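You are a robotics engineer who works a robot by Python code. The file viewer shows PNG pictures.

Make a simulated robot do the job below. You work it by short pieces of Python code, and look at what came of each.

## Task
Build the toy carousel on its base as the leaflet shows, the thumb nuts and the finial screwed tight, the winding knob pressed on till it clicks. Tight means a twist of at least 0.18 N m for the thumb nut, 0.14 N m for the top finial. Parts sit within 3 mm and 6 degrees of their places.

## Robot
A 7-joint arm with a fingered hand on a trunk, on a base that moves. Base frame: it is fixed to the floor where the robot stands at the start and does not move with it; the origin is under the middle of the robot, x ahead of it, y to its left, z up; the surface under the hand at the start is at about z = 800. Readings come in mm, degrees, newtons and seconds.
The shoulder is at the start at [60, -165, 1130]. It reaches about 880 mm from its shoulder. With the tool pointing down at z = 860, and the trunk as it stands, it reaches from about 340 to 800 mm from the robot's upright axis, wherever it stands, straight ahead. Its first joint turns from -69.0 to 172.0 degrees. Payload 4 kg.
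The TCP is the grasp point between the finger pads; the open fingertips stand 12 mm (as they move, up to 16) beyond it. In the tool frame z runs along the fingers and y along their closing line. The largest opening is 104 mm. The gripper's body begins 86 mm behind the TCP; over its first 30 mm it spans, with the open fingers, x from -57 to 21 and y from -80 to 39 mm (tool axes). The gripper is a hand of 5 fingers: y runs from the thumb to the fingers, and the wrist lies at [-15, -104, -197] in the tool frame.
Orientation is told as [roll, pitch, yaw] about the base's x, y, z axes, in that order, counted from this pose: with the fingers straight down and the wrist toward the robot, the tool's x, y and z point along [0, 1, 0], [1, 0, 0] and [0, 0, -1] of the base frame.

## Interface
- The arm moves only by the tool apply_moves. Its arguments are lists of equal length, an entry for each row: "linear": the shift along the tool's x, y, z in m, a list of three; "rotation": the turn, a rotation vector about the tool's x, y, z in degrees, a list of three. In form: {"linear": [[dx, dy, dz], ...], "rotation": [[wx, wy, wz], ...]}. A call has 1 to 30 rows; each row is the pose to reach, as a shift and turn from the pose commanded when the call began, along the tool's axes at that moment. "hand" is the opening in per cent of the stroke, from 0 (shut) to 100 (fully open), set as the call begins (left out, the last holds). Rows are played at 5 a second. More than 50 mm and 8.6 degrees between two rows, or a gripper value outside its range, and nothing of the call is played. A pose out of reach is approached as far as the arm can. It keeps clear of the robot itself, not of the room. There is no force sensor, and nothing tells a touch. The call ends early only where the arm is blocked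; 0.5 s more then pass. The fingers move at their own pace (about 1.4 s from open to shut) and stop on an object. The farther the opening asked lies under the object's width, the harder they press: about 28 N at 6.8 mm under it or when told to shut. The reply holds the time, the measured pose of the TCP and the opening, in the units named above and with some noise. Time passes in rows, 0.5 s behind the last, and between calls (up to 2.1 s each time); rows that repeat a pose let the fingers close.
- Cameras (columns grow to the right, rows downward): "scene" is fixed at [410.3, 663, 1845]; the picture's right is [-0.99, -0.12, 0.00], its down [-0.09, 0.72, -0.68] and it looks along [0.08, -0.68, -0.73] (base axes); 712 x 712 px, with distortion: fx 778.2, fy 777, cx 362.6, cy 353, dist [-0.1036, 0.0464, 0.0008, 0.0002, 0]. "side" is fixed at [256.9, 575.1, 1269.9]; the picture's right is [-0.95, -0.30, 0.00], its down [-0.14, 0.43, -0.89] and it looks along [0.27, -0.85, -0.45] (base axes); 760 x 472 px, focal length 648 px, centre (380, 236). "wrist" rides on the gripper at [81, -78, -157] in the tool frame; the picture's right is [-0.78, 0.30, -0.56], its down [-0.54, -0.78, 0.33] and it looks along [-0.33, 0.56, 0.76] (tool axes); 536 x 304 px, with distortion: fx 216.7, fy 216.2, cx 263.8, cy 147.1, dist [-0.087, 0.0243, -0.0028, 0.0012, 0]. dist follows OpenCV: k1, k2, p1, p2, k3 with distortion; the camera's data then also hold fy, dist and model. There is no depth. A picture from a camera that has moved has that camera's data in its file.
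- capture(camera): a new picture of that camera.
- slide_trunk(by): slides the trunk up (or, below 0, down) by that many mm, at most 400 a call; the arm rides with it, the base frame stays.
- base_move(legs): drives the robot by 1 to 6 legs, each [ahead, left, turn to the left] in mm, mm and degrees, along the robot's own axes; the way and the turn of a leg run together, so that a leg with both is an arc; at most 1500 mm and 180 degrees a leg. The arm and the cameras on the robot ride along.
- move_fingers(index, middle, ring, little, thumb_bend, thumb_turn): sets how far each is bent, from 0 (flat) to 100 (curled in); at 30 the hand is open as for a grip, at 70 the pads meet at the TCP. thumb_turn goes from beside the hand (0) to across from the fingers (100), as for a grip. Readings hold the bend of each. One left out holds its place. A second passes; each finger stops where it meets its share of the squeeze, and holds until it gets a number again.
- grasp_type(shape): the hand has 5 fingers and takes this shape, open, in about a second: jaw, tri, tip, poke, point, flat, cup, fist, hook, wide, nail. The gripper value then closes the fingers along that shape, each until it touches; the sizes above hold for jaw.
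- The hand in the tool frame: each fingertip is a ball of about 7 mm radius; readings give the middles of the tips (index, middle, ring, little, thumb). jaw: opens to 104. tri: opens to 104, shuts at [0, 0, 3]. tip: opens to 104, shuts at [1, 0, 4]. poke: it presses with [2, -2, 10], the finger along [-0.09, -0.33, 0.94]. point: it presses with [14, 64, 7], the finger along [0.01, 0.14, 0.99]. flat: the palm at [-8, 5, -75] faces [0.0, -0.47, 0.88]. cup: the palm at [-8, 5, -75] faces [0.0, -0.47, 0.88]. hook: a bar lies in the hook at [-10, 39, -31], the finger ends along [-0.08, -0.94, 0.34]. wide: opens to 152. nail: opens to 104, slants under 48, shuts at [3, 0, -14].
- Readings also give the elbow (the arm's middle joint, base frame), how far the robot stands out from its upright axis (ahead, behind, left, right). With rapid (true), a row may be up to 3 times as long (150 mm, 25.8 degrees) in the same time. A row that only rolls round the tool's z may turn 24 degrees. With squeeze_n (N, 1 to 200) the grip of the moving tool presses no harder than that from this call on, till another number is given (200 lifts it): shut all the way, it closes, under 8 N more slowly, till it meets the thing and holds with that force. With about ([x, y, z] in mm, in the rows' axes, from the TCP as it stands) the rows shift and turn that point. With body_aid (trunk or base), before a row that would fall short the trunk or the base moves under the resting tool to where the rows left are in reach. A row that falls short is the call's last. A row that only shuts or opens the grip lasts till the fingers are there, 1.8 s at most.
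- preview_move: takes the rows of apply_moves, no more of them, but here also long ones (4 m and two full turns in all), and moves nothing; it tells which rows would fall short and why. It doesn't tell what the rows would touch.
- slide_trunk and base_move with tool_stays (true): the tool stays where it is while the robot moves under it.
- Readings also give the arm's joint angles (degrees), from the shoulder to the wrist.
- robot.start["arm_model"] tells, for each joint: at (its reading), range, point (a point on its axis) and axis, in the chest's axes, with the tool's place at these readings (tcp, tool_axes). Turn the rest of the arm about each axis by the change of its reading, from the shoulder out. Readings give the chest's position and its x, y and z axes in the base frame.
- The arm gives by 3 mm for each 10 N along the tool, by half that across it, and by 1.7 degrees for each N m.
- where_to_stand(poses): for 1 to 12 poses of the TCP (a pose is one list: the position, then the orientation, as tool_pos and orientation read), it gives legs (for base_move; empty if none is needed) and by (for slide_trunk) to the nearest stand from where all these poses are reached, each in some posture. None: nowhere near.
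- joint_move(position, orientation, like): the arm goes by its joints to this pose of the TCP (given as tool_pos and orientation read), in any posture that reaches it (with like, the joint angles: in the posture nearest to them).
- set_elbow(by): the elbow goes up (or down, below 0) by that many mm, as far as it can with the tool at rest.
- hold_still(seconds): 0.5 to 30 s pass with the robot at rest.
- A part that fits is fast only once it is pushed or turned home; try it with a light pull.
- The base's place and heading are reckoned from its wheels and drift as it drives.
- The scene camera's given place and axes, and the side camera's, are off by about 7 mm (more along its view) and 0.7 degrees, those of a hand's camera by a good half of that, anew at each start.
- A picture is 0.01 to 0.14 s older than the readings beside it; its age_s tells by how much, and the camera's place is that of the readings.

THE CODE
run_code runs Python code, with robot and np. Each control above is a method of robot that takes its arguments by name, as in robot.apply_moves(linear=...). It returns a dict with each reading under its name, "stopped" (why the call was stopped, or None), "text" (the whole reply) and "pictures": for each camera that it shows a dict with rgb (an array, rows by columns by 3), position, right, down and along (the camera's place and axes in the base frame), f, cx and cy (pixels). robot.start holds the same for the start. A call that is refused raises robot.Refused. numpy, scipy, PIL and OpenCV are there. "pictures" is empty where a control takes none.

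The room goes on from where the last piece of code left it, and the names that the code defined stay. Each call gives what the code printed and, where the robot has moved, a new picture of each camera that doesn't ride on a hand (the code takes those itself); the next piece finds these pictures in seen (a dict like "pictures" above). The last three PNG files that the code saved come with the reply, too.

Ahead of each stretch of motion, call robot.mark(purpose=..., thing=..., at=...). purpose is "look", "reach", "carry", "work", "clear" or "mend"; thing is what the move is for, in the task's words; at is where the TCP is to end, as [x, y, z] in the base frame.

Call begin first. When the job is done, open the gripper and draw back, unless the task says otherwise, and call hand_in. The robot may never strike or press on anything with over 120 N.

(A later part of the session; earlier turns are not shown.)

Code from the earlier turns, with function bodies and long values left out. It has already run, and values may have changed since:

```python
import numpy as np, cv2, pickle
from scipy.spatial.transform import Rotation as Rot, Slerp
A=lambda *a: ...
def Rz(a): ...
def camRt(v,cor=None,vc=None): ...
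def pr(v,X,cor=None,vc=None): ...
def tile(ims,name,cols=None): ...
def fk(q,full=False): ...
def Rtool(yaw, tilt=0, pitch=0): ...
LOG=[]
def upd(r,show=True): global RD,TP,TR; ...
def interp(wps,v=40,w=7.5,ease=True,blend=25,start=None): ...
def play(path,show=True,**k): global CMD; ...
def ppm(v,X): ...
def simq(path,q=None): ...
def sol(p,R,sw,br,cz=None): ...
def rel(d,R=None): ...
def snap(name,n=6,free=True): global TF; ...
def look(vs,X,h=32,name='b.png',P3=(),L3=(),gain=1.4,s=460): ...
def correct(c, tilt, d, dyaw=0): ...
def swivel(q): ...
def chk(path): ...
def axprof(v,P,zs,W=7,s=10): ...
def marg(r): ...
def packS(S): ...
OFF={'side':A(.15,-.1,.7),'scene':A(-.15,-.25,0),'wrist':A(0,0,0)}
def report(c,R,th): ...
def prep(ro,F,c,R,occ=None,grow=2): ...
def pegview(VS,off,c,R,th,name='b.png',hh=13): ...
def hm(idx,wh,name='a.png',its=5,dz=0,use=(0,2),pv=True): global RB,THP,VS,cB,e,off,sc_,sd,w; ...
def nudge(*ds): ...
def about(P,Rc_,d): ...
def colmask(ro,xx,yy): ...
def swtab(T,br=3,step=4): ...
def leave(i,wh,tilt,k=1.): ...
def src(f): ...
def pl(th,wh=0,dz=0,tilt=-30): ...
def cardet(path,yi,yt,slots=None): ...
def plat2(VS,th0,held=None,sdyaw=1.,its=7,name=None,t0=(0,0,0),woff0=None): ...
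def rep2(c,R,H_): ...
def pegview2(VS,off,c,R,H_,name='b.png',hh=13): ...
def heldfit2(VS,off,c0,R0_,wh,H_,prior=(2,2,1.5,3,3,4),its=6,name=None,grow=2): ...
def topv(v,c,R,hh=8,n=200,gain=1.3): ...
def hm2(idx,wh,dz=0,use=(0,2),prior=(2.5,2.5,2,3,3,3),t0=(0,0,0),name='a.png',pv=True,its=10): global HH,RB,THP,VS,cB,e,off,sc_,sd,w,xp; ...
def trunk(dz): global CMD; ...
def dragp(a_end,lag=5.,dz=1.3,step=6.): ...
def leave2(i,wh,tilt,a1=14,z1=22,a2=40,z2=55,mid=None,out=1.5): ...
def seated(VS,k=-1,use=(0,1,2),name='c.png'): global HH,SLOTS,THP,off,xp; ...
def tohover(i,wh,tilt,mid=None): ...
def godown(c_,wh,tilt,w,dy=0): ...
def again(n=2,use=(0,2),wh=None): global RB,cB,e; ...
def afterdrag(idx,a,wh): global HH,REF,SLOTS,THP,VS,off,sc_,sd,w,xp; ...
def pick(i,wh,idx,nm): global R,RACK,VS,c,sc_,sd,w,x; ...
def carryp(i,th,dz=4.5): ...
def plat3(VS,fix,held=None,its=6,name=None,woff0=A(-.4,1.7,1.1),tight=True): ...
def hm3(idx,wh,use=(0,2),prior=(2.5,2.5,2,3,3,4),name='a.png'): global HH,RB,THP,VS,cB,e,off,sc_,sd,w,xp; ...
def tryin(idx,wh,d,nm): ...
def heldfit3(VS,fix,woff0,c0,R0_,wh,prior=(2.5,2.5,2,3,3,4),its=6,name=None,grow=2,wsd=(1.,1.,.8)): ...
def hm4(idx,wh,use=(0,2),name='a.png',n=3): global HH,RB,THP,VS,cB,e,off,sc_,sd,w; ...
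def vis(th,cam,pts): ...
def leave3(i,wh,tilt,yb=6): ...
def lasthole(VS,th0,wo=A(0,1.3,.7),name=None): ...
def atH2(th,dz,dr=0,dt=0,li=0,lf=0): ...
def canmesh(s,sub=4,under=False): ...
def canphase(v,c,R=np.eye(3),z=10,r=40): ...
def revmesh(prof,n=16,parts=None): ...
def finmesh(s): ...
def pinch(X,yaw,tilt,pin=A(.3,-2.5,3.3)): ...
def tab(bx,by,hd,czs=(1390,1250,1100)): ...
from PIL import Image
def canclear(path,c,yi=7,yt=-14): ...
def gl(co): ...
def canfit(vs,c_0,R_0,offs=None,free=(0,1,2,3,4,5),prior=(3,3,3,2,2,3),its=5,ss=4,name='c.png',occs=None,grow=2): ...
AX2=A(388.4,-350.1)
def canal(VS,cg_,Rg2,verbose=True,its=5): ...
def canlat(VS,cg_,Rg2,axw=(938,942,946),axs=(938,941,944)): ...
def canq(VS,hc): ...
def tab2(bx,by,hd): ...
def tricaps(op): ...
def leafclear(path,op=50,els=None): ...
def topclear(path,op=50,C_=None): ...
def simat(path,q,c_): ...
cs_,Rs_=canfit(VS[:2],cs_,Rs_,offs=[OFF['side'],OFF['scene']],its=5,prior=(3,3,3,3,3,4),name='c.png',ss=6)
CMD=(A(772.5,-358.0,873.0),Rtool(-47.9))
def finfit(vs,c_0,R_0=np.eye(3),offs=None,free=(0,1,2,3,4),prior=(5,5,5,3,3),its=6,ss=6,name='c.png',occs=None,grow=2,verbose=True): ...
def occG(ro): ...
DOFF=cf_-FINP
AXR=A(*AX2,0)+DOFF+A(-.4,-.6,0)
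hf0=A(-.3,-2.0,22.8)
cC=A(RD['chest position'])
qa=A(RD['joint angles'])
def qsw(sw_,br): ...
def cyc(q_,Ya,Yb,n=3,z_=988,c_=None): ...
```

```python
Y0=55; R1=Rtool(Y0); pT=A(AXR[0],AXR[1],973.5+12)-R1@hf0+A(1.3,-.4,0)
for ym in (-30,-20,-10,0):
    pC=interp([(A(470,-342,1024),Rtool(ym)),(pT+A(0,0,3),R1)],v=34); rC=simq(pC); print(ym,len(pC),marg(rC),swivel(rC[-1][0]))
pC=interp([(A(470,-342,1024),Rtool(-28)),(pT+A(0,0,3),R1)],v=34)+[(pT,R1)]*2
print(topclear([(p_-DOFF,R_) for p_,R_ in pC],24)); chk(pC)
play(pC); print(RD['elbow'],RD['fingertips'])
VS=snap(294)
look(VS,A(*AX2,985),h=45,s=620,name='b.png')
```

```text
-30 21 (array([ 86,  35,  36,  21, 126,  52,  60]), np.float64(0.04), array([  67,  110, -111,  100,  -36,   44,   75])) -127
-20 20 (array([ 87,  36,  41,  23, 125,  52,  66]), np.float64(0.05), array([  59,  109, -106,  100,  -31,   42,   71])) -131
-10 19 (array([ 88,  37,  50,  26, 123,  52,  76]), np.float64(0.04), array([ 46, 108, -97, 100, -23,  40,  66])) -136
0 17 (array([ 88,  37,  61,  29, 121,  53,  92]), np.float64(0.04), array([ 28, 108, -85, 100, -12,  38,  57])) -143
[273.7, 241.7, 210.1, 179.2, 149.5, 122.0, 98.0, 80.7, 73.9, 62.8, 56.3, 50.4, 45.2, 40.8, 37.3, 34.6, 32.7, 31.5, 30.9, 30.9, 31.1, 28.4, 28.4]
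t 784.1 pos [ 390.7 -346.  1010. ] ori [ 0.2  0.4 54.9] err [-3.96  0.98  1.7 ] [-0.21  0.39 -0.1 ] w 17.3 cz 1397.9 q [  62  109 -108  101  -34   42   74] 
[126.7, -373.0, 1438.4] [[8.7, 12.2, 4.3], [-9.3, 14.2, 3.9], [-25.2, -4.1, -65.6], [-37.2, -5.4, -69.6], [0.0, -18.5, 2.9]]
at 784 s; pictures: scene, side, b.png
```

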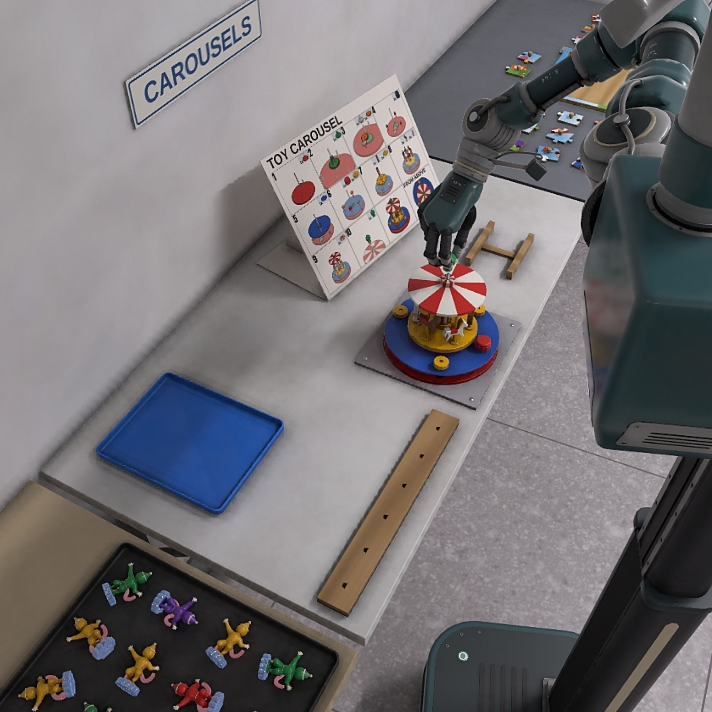

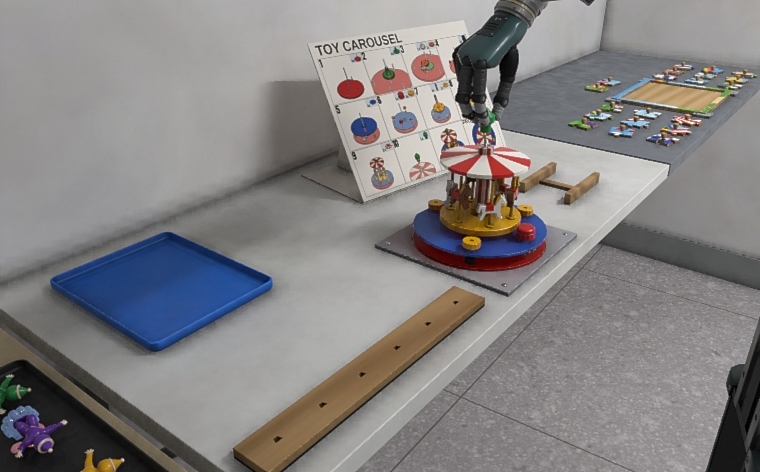

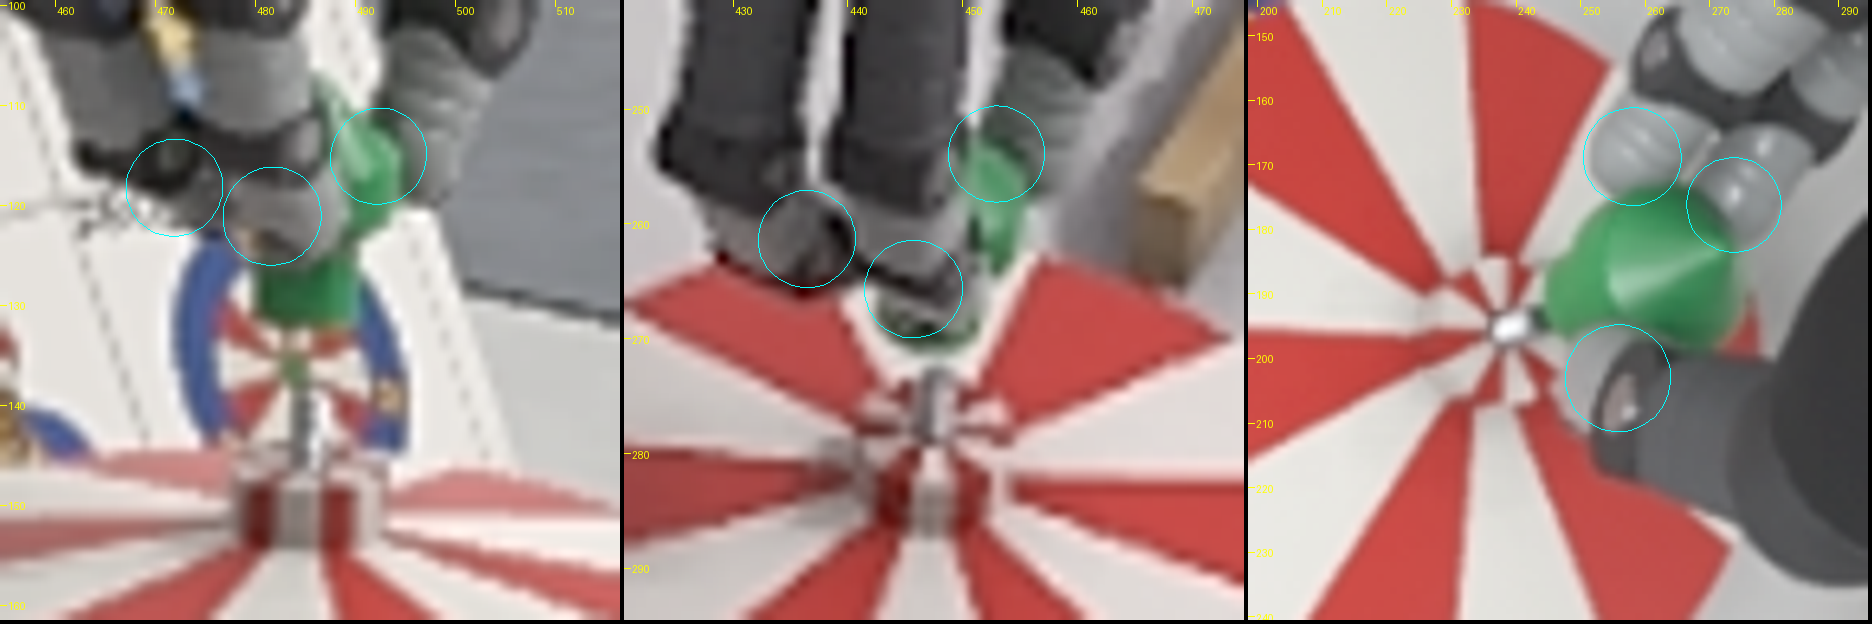

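```python
def greenm(ro):
    return (ro.im[...,1]<118)&(ro.im[...,2]<127)
def occCan(ro):
    im_=ro.im; v_=ro.v; b_=ro.box; yy,xx=np.mgrid[b_[1]:b_[3],b_[0]:b_[2]]
    M_=cv2.dilate(greenm(ro).astype(np.uint8),np.ones((5,5)))>0
    T_=v_['T']; op=v_['tips'][0][1]-v_['tips'][4][1]-15; C_=tricaps(op)[:-24]; X_=C_[:,:3]@T_[1].T+T_[0]; t_=camRt(v_)[1]; U_=pr(v_,X_)-b_[:2]; m_=np.zeros(xx.shape,np.uint8)
    for x_,u_,c_ in zip(X_,U_,C_): cv2.circle(m_,(int(u_[0]*16),int(u_[1]*16)),int(((c_[3]+3.5)*ppm(v_,x_)+1)*16),1,-1,8,4)
    dark=(np.hypot(im_[...,1]-127.5,im_[...,2]-127.5)<7)&(im_[...,0]<85)
    M_|=(m_>0)|(cv2.dilate(dark.astype(np.uint8),np.ones((5,5)))>0)
    u_=pr(v_,ro.axl); M_|=np.min([np.hypot(xx-a_[0],yy-a_[1]) for a_ in u_],0)<4.5
    return M_
def canw(w_,cg_,Rg2,name=None,its=4,free=(0,1,2,3,4,5),prior=(3,3,3,1,1,4)):
    def oc(ro): ro.axl=cg_+np.outer(np.arange(25,39,2),[0,0,1]); return occCan(ro)
    return canfit([w_],cg_,Rg2,occs=[oc],name=name,its=its,free=free,prior=prior,ss=3)
def occF(ro):
    # for the held finial: grey pixels near the fingertips are masked
    v_=ro.v; b_=ro.box; yy,xx=np.mgrid[b_[1]:b_[3],b_[0]:b_[2]]; T_=v_['T']; M_=np.zeros(xx.shape,bool); im_=ro.im
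    for k_,dr in ((0,A(0,14,-22)),(1,A(0,14,-22)),(4,A(0,-14,-22))):
        for s_ in np.linspace(0,1.5,7):
            X_=T_[0]+T_[1]@(v_['tips'][k_]+s_*dr)-v_.get('do',0); u_=pr(v_,X_); M_|=np.hypot(xx-u_[0],yy-u_[1])<(9+2*s_)*ppm(v_,X_)+.7
    grey=np.hypot(im_[...,1]-127.5,im_[...,2]-127.5)<7
    return cv2.dilate((M_&grey).astype(np.uint8),np.ones((3,3)))>0
ca_,Ra_=canw(VS[2],A(AXR[0],AXR[1],935.7),Rz(40.3),name='d.png',its=6)
cf_,Rf_=finfit([VS[2]],TF[0]+TF[1]@hf0,prior=(3,3,.7,3,3),its=7,occs=[occF])
print('tool',TF[1].T@(cf_-TF[0]),'need',ca_-cf_,'lat dir',axprof(VS[2],ca_,[950])[2])
ims_=[]
for v_,P_ in ((VS[0],AX2),(VS[1],AX2),(VS[2],ca_[:2])):
    I_,xs2,e_=axprof(v_,P_,np.arange(1030,945,-.1),W=20); I_=np.clip(I_*1.25,0,255).astype(np.uint8).copy(); I_[::6,[126,170,200,230,274]]=(0,255,255); I_[[565,693],::4]=(0,255,0); ims_.append(Image.fromarray(I_))
tile(ims_,'a.png',3)
```

```text
can [ 392.05 -349.83  935.21] lean [-0.65  0.22] yaw 40.3 sd [0.01 0.01 0.02 0.02 0.02 0.01] [3.]
fin [ 391.37 -349.    986.53] lean [2.42 0.53] sd [0.24 0.12 0.3  0.46 0.27] [4.7]
tool [ 0.2  -2.93 22.52] need [  0.68  -0.83 -51.32] lat dir [-0.14  0.99  0.  ]
at 784 s; pictures: d.png, c.png, a.png
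```

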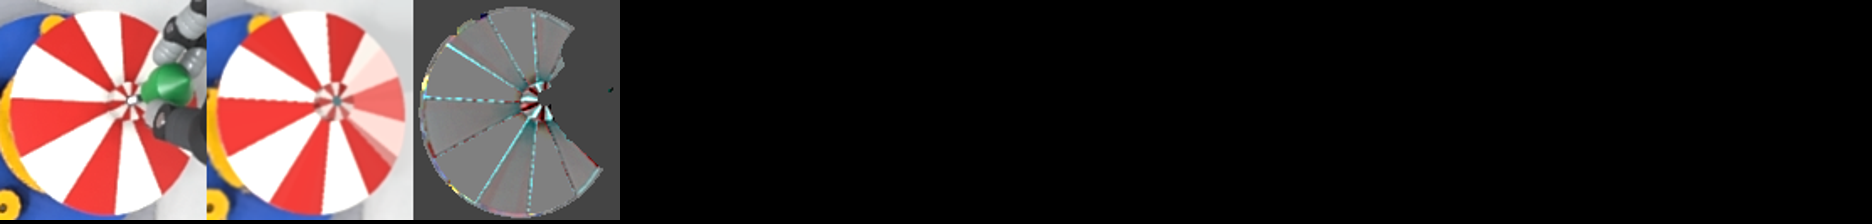

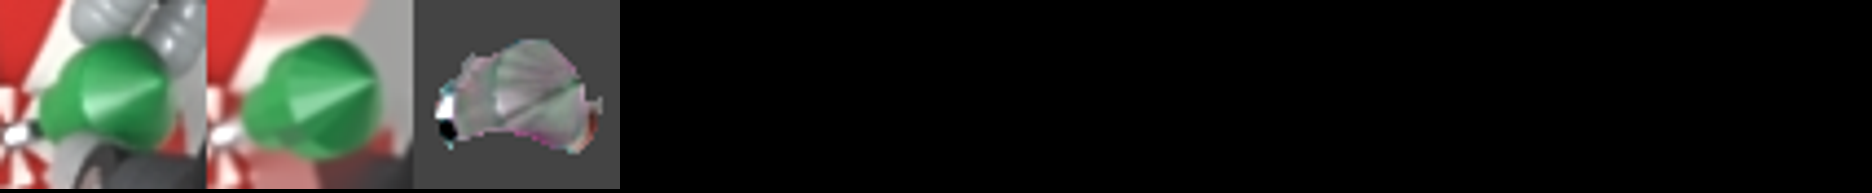

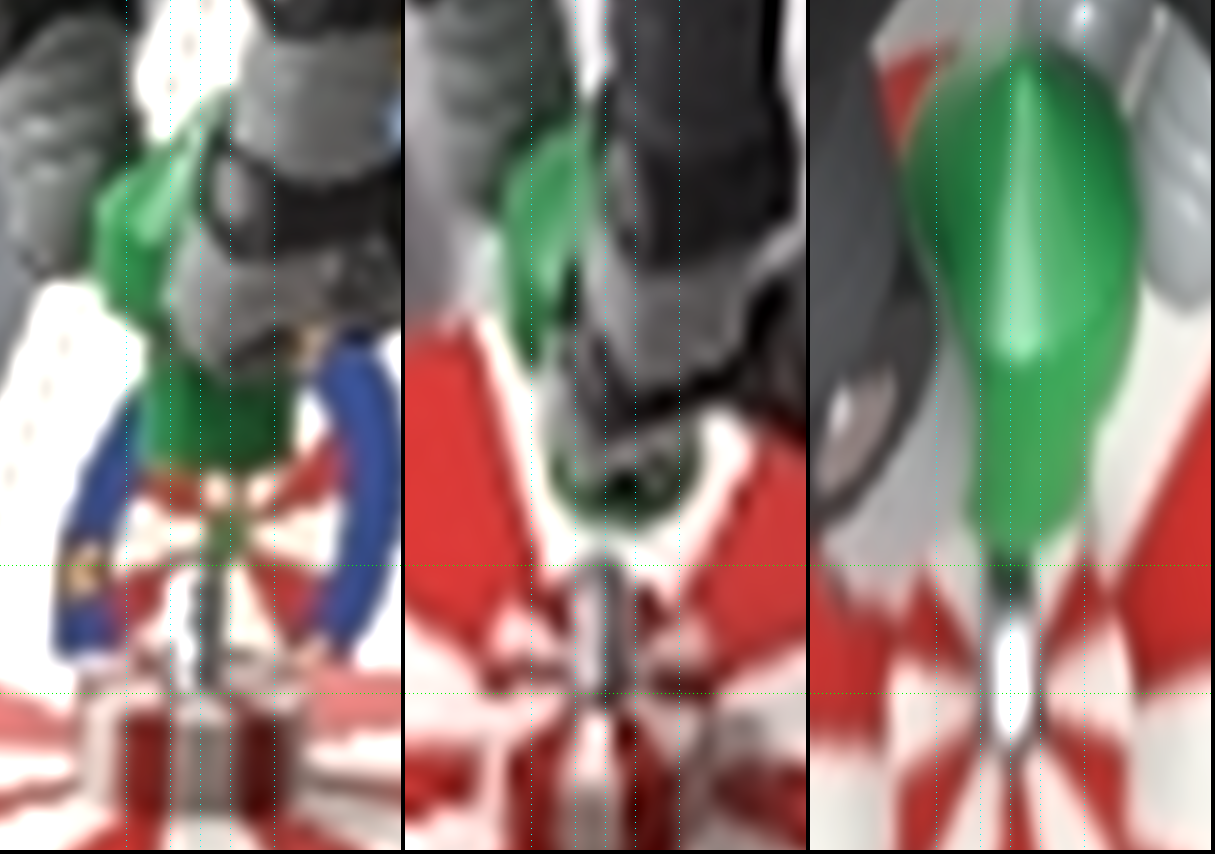

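```python
CANC,CANR=cs_.copy(),Rs_.copy(); print(CANC)
def tiew(w_,ca,Ra):
    Q_=CANR@Ra.T; w2=dict(w_); f_=lambda p_:CANC+Q_@(p_-ca)
    w2['t']=f_(w_['t']); w2['R']=Q_@w_['R']; w2['T']=(f_(w_['T'][0]),Q_@w_['T'][1]); return w2
def fin3(VS,ca,Ra,hf,Rg_=None,name='c.png',use=(0,1,2),prior=(3,3,2,3,3),its=8):
    w2=tiew(VS[2],ca,Ra); vs=[dict(VS[0]),dict(VS[1]),w2]
    for v_ in vs[:2]: v_['T']=w2['T']
    offs=[OFF['side'],OFF['scene'],A(0,0,0)]
    c_,R_=finfit([vs[i_] for i_ in use],w2['T'][0]+w2['T'][1]@hf,np.eye(3) if Rg_ is None else Rg_,offs=[offs[i_] for i_ in use],prior=prior,its=its,occs=[occF]*len(use),name=name,grow=1)
    T_=w2['T']; print(' tool',np.round(T_[1].T@(c_-T_[0]),2),'band',np.round(T_[1].T@(c_+20*R_[:,2]-T_[0]),2),'TCP',np.round(T_[0],2),'tool lean',np.round(-np.degrees(T_[1][:2,2]),2),'off',np.round(c_-CANC,2))
    return c_,R_,w2
print(np.abs(pr(tiew(VS[2],ca_,Ra_),CANC)-pr(VS[2],ca_)).max())
cf_,Rf_,w2_=fin3(VS,ca_,Ra_,A(-.3,-2.,22.8))
_=fin3(VS,ca_,Ra_,w2_['T'][1].T@(cf_-w2_['T'][0]),Rf_,name='d.png',use=(0,2))
```

```text
[ 387.83 -351.27  935.75]
5.684341886080802e-14
fin [ 389.66 -350.38  984.57] lean [1.76 0.9 ] sd [0.1  0.1  0.12 0.3  0.26] [9.  5.4 3.9]
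 tool [-1.37 -1.69 24.99] band [-1.46 -1.29  5.  ] TCP [ 389.9  -348.16 1009.56] tool lean [0.9  0.11] off [ 1.83  0.89 48.82]
fin [ 389.88 -350.32  984.44] lean [1.51 0.92] sd [0.12 0.13 0.12 0.3  0.27] [8.3 4.1]
 tool [-1.52 -1.51 25.12] band [-1.53 -1.16  5.13] TCP [ 389.9  -348.16 1009.56] tool lean [0.9  0.11] off [ 2.05  0.95 48.69]
at 784 s; pictures: c.png, d.png
```

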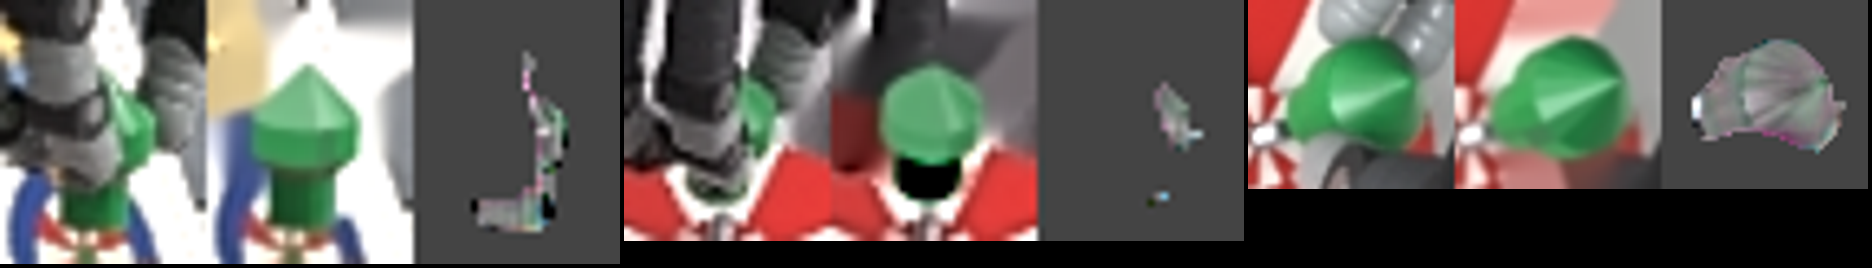

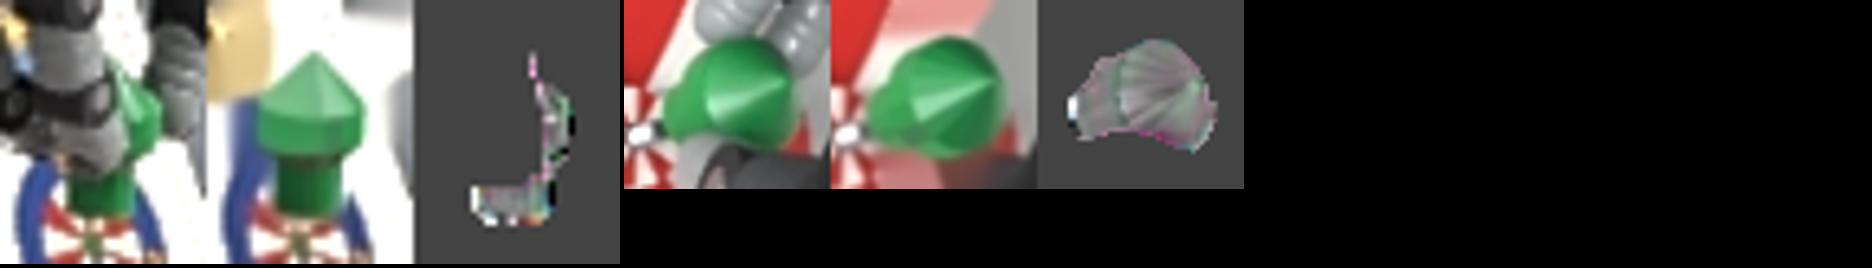

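```python
hf1=w2_['T'][1].T@(cf_-w2_['T'][0]); Rf1=w2_['T'][1].T@Rf_
tgt=correct(CMD[0]+CMD[1]@hf1,(.9,.4),A(-2.0,-1.15,-8))
play([tgt]*3)
VS=snap(295)
def finm(VS,hf,Rfh,name='c.png',prof=True):
    global ca_,Ra_
    ca_,Ra_=canw(VS[2],ca_,Ra_,its=4)
    w2=tiew(VS[2],ca_,Ra_); c_,R_,w2=fin3(VS,ca_,Ra_,hf,w2['T'][1]@Rfh,name=name,use=(0,2))
    if prof:
        ims_=[]
        for v_,P_ in ((VS[0],CANC[:2]+OFF['side'][:2]),(VS[1],CANC[:2]+OFF['scene'][:2]),(w2,CANC[:2])):
            I_,xs2,e_=axprof(v_,P_,np.arange(1022,945,-.1),W=20); I_=np.clip(I_*1.15,0,255).astype(np.uint8).copy(); I_[::6,[81,126,170,200,230,274,319]]=(0,255,255); I_[[485,613],::4]=(0,255,0); ims_.append(Image.fromarray(I_))
        tile(ims_,'a.png',3)
    return c_,R_,w2
cf_,Rf_,w2_=finm(VS,hf1,Rf1)
```

```text
t 785.3 pos [ 388.9 -348.  1001.2] ori [-0.5 -0.2 54.9] err [-3.37  0.31  0.89] [-0.52  0.38 -0.1 ] w 17.3 cz 1397.9 q [  63  109 -110  100  -31   41   70] 
can [ 392.06 -349.14  935.78] lean [-0.9   0.18] yaw 40.5 sd [0.01 0.01 0.02 0.02 0.01 0.01] [3.]
fin [ 387.56 -352.03  975.44] lean [1.68 0.56] sd [0.14 0.14 0.14 0.38 0.29] [10.5  4.3]
 tool [-1.4  -1.58 25.26] band [-1.69 -1.11  5.26] TCP [ 387.42 -349.96 1000.7 ] tool lean [ 0.22 -0.07] off [-0.27 -0.76 39.69]
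at 785 s; pictures: scene, side, c.png, a.png
```

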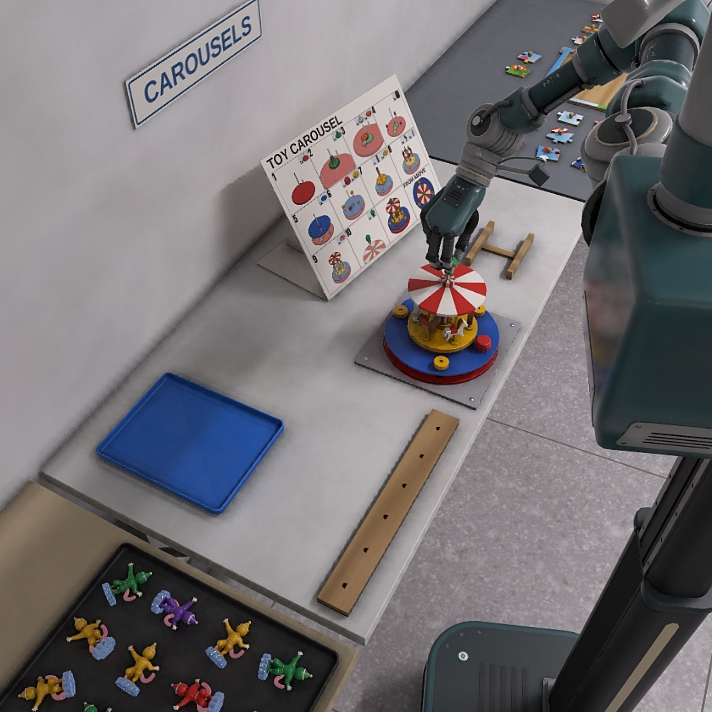

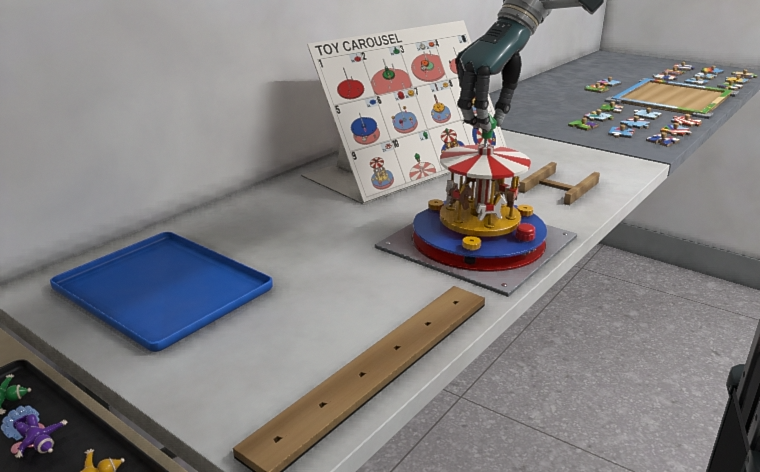

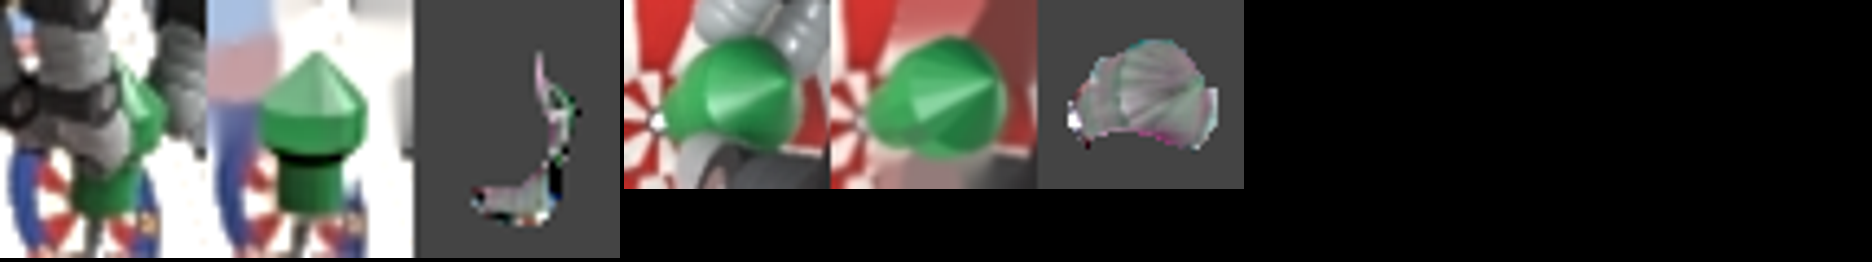

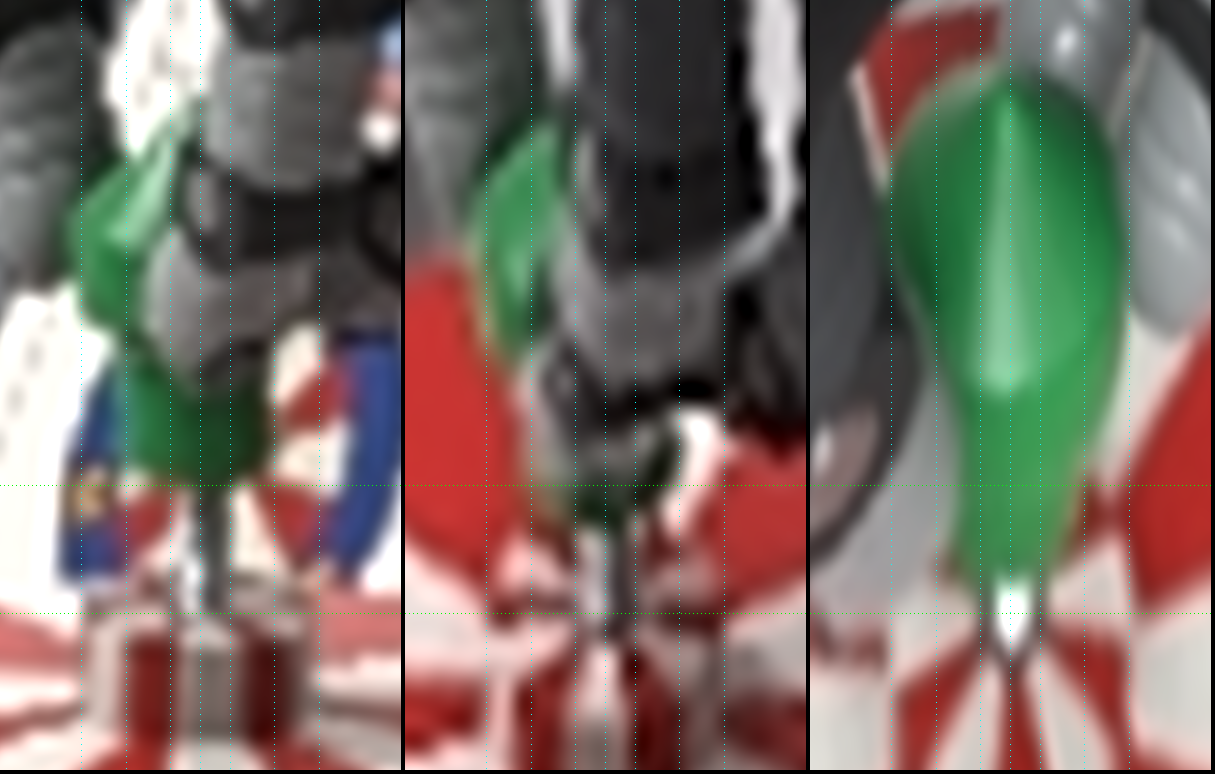

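```python
hf1=(hf1+w2_['T'][1].T@(cf_-w2_['T'][0]))/2
play([rel((.4,.62,-1))]*3)
VS=snap(296)
cf_,Rf_,w2_=finm(VS,hf1,Rf1)
```

```text
t 786.1 pos [ 389.4 -347.1  999.8] ori [-0.5 -0.2 54.9] err [-3.27  0.59  0.49] [-0.52  0.38 -0.1 ] w 17.3 cz 1397.9 q [  63  108 -110  100  -32   41   70] 
can [ 391.83 -350.    935.37] lean [-1.29 -0.14] yaw 40.3 sd [0.01 0.01 0.02 0.02 0.02 0.01] [3.]
fin [ 388.99 -349.98  975.61] lean [0.63 0.63] sd [0.12 0.14 0.14 0.29 0.29] [11.3  4.1]
 tool [-1.52 -1.36 24.56] band [-1.45 -1.24  4.56] TCP [ 388.79 -347.9  1000.16] tool lean [0.6  0.24] off [ 1.16  1.28 39.86]
at 786 s; pictures: scene, side, c.png, a.png
```

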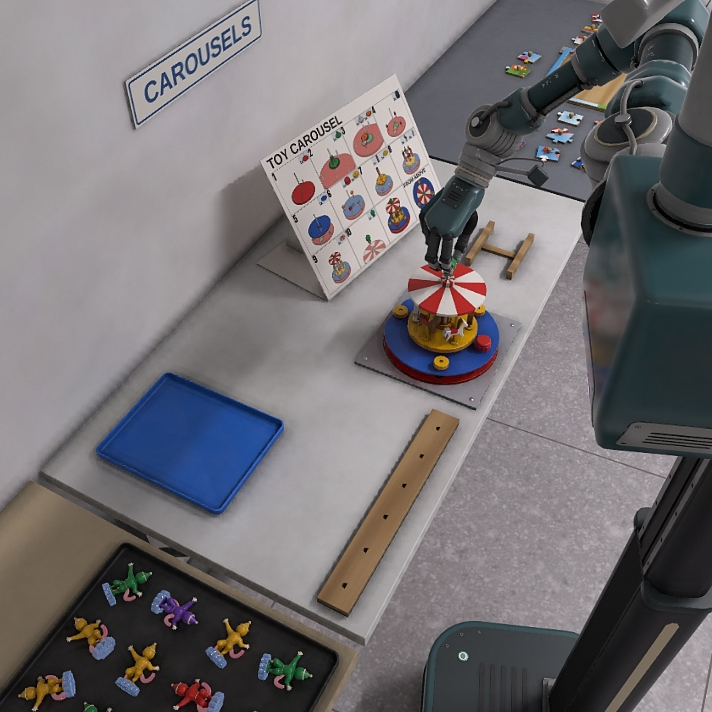

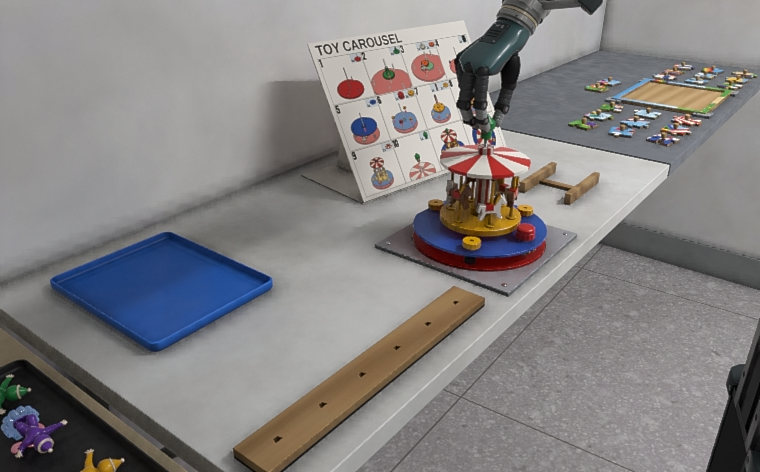

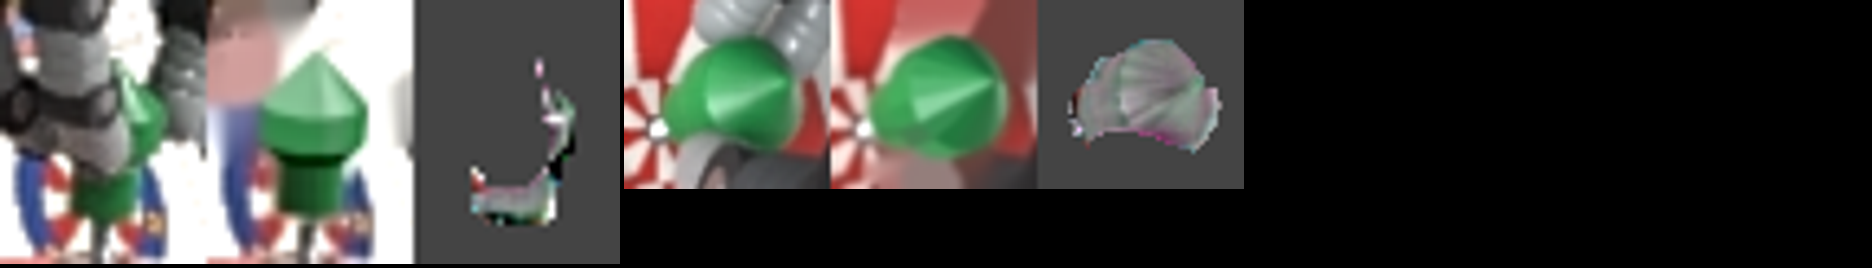

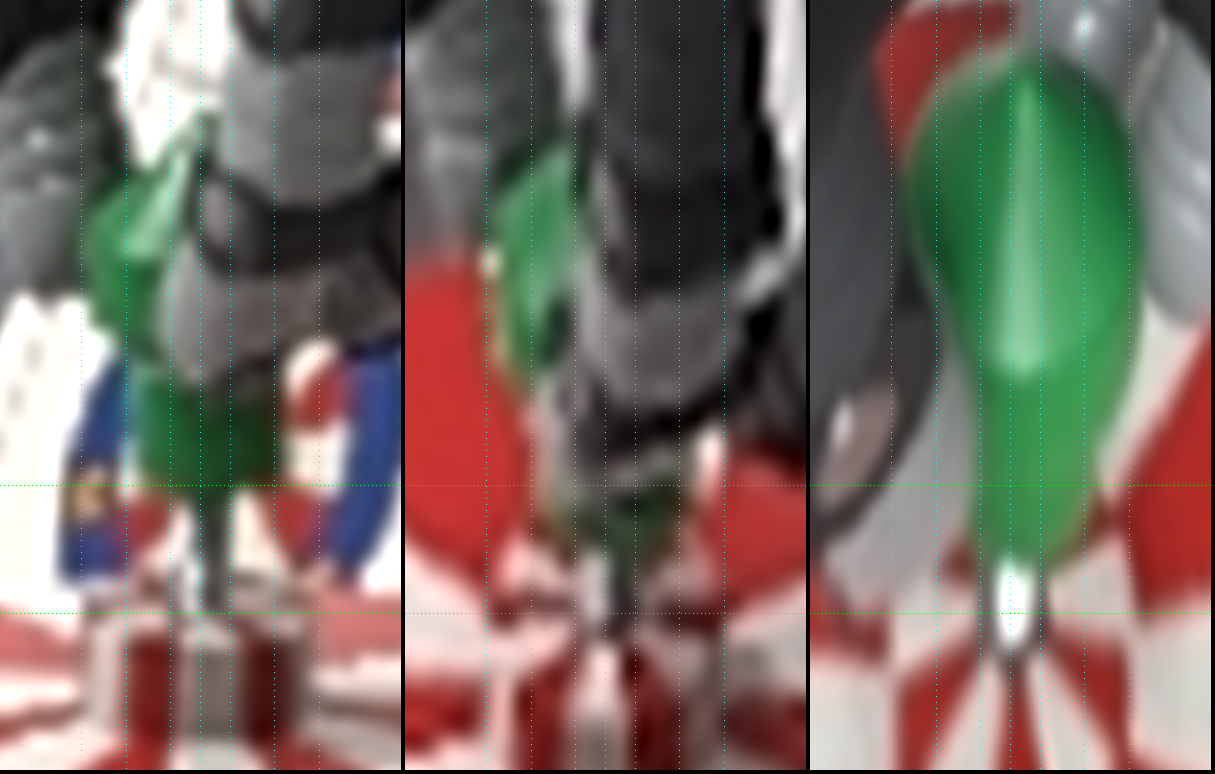

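```python
for l_ in LOG[-3:]: print(l_['t'],l_['joint angles'],l_['tool_pos'],l_['chest position'])
qn=A(RD['joint angles'])
def jac(q):
    p_,R_=fk(q); J_=[]
    for j_ in range(7):
        d2=np.zeros(7); d2[j_]=.01; p2,R2=fk(q+d2); J_.append(np.r_[(p2+R2@hf1-p_-R_@hf1)/.01,np.degrees(Rot.from_matrix(R2@R_.T).as_rotvec())/.01])
    return A(J_).T
J_=jac(qn); Ji=np.linalg.pinv(J_); print(np.round(J_,2))
for m_ in ([-2,-1.15,-8,.4,-.9,0],[.4,.62,-1,0,0,0],[0,0,-1,0,0,0],[1,0,0,0,0,0],[0,1,0,0,0,0],[-.1,-.1,-1,0,0,0],[-.3,-.3,-1,0,0,0],[-1,-1.3,-1,0,0,0]):
    print(m_,np.round(Ji@A(m_),3))
```

```text
784.1 [61.5, 109.2, -107.6, 100.8, -34.0, 41.9, 73.6] [390.7, -346.0, 1010.0] [152.3, 114.2, 1397.9]
785.3 [62.7, 108.6, -110.4, 99.6, -31.4, 41.1, 69.7] [388.9, -348.0, 1001.2] [152.0, 114.2, 1397.9]
786.1 [62.6, 108.5, -110.3, 99.8, -31.5, 40.8, 69.9] [389.4, -347.1, 999.8] [152.1, 114.2, 1397.9]
[[ 7.34 -4.65  7.72  0.53  1.66 -2.54 -0.63]
 [ 0.01 -6.13 -1.61  8.87  1.96  3.24  0.68]
 [ 3.12  2.41  4.44  0.84  1.17  0.73  0.13]
 [-0.   -0.46 -0.28  0.72  0.67  0.7   0.36]
 [-1.   -0.   -0.95 -0.11 -0.13  0.42  0.48]
 [ 0.   -0.89  0.15  0.68 -0.73  0.57 -0.8 ]]
[-2, -1.15, -8, 0.4, -0.9, 0] [ 1.56 -0.49 -2.92 -1.16  2.58 -0.36 -3.6 ]
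[0.4, 0.62, -1, 0, 0, 0] [ 0.02 -0.15 -0.14 -0.    0.06 -0.19 -0.05]
[0, 0, -1, 0, 0, 0] [ 0.06 -0.12 -0.2  -0.1   0.13 -0.09 -0.17]
[1, 0, 0, 0, 0, 0] [-0.01 -0.12  0.09 -0.07 -0.04  0.    0.13]
[0, 1, 0, 0, 0, 0] [-0.05  0.03  0.03  0.2  -0.08 -0.16  0.11]
[-0.1, -0.1, -1, 0, 0, 0] [ 0.07 -0.11 -0.21 -0.12  0.14 -0.07 -0.19]
[-0.3, -0.3, -1, 0, 0, 0] [ 0.08 -0.1  -0.23 -0.14  0.16 -0.04 -0.24]
[-1, -1.3, -1, 0, 0, 0] [ 0.15 -0.04 -0.33 -0.3   0.27  0.12 -0.43]
at 786 s; pictures: none, as the robot has not moved
```

```python
play([rel((-.15,-.15,-1.2))]*3); print(RD['joint angles'])
VS=snap(297)
cf_,Rf_,w2_=finm(VS,hf1,Rf1)
```

```text
t 786.7 pos [ 388.5 -347.1 1000.2] ori [-0.5 -0.2 54.9] err [-4.02  0.74  2.09] [-0.52  0.38 -0.1 ] w 17.3 cz 1397.9 q [  63  108 -110  100  -31   41   70] 
[62.7, 108.4, -110.5, 99.6, -31.3, 40.8, 69.7]
can [ 391.59 -349.6   935.32] lean [-1.03 -0.04] yaw 40.3 sd [0.01 0.01 0.02 0.03 0.02 0.01] [3.]
fin [ 388.51 -351.02  974.2 ] lean [1.37 1.22] sd [0.15 0.15 0.14 0.35 0.31] [9.3 4.2]
 tool [-1.71 -1.58 25.26] band [-1.78 -1.07  5.27] TCP [ 388.17 -348.69  999.46] tool lean [0.37 0.13] off [ 0.68  0.25 38.45]
at 787 s; pictures: scene, side, c.png, a.png
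```

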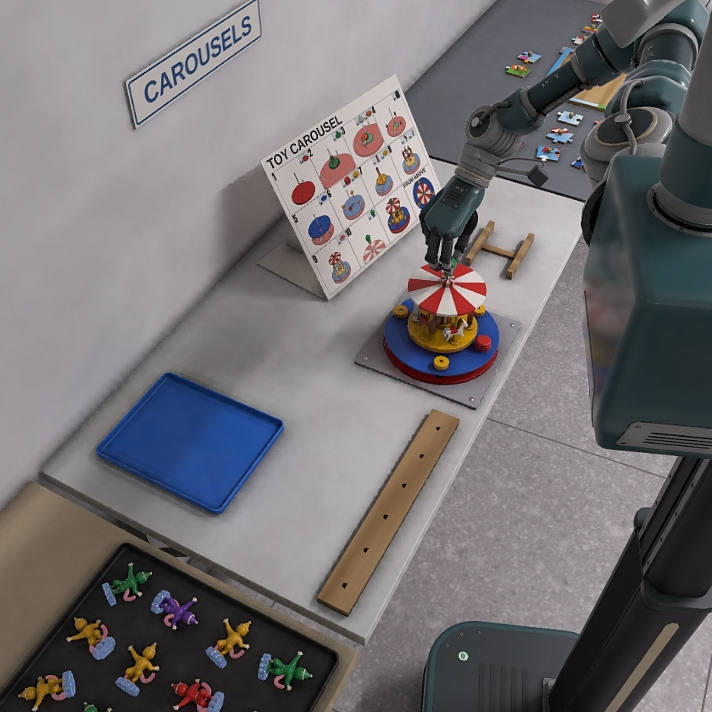

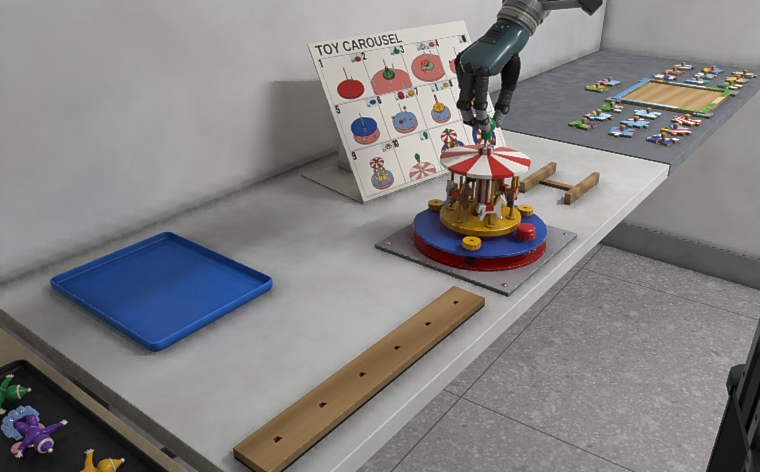

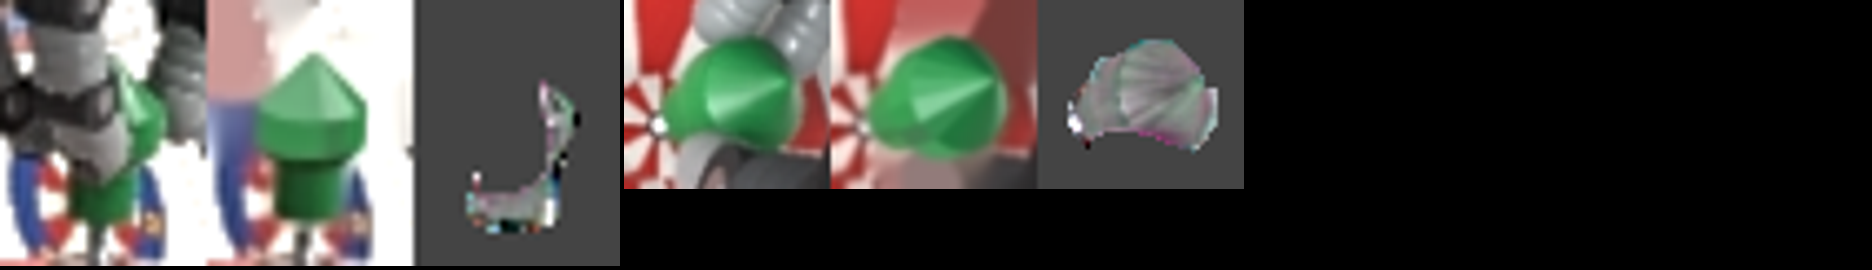

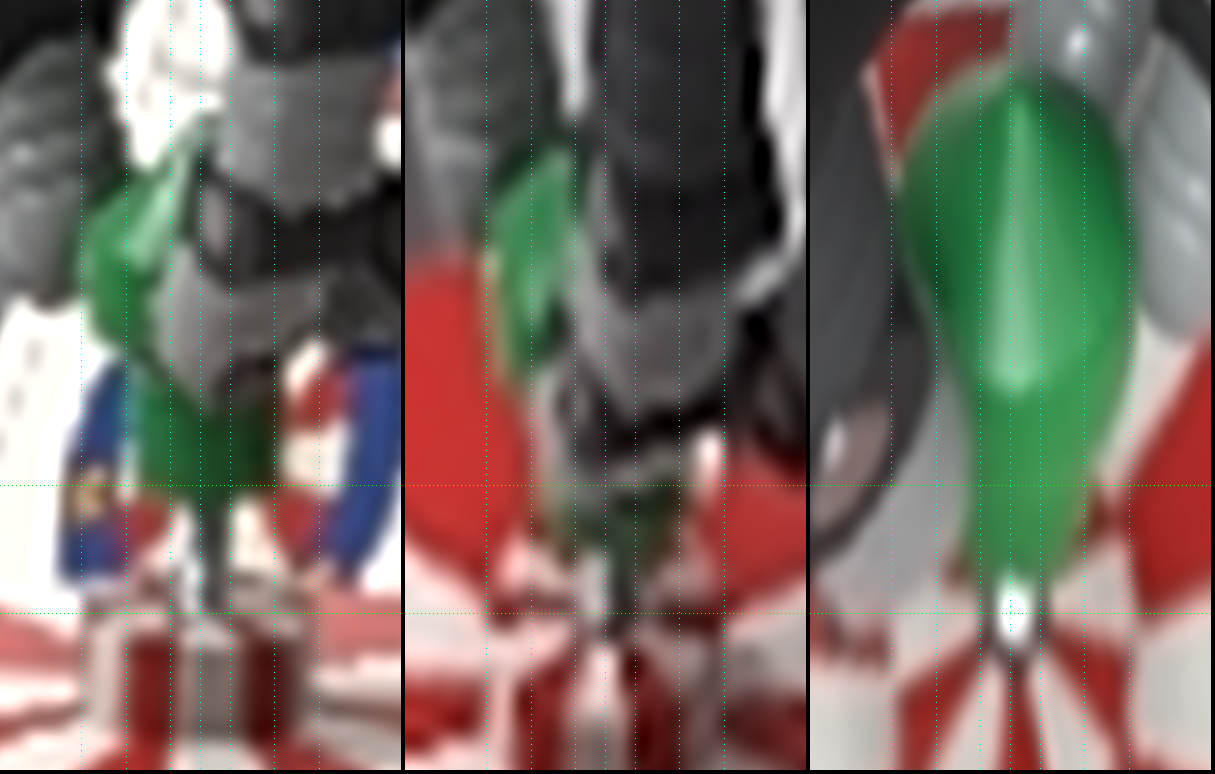

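```python
play([rel((-.15,0,z_)) for z_ in (-.8,-1.6,-2.4,-3.2,-4,-4)]); print(RD['joint angles'],RD['fingertips'])
VS=snap(298)
cf_,Rf_,w2_=finm(VS,hf1,Rf1)
```

```text
t 788.1 pos [ 389.1 -347.4  995.4] ori [-0.6 -0.2 54.9] err [-3.27  0.44  1.29] [-0.58  0.29 -0.1 ] w 15.9 cz 1397.9 q [  63  108 -111   99  -31   40   69] 
[62.8, 107.9, -111.2, 99.3, -30.8, 40.4, 69.1] [[9.2, 11.0, 3.7], [-8.9, 12.6, 3.4], [-25.2, -4.1, -65.6], [-36.0, -5.2, -70.7], [0.6, -16.9, 3.2]]
can [ 391.78 -349.51  935.29] lean [-1.42 -0.2 ] yaw 40.4 sd [0.01 0.01 0.02 0.02 0.02 0.01] [3.]
fin [ 388.62 -351.34  970.61] lean [2.12 2.44] sd [0.13 0.17 0.13 0.37 0.32] [8.5 4.4]
 tool [-1.65 -2.12 24.65] band [-1.64 -1.24  4.67] TCP [ 388.78 -348.5   995.24] tool lean [0.68 0.36] off [ 0.79 -0.07 34.85]
at 788 s; pictures: scene, side, c.png, a.png
```

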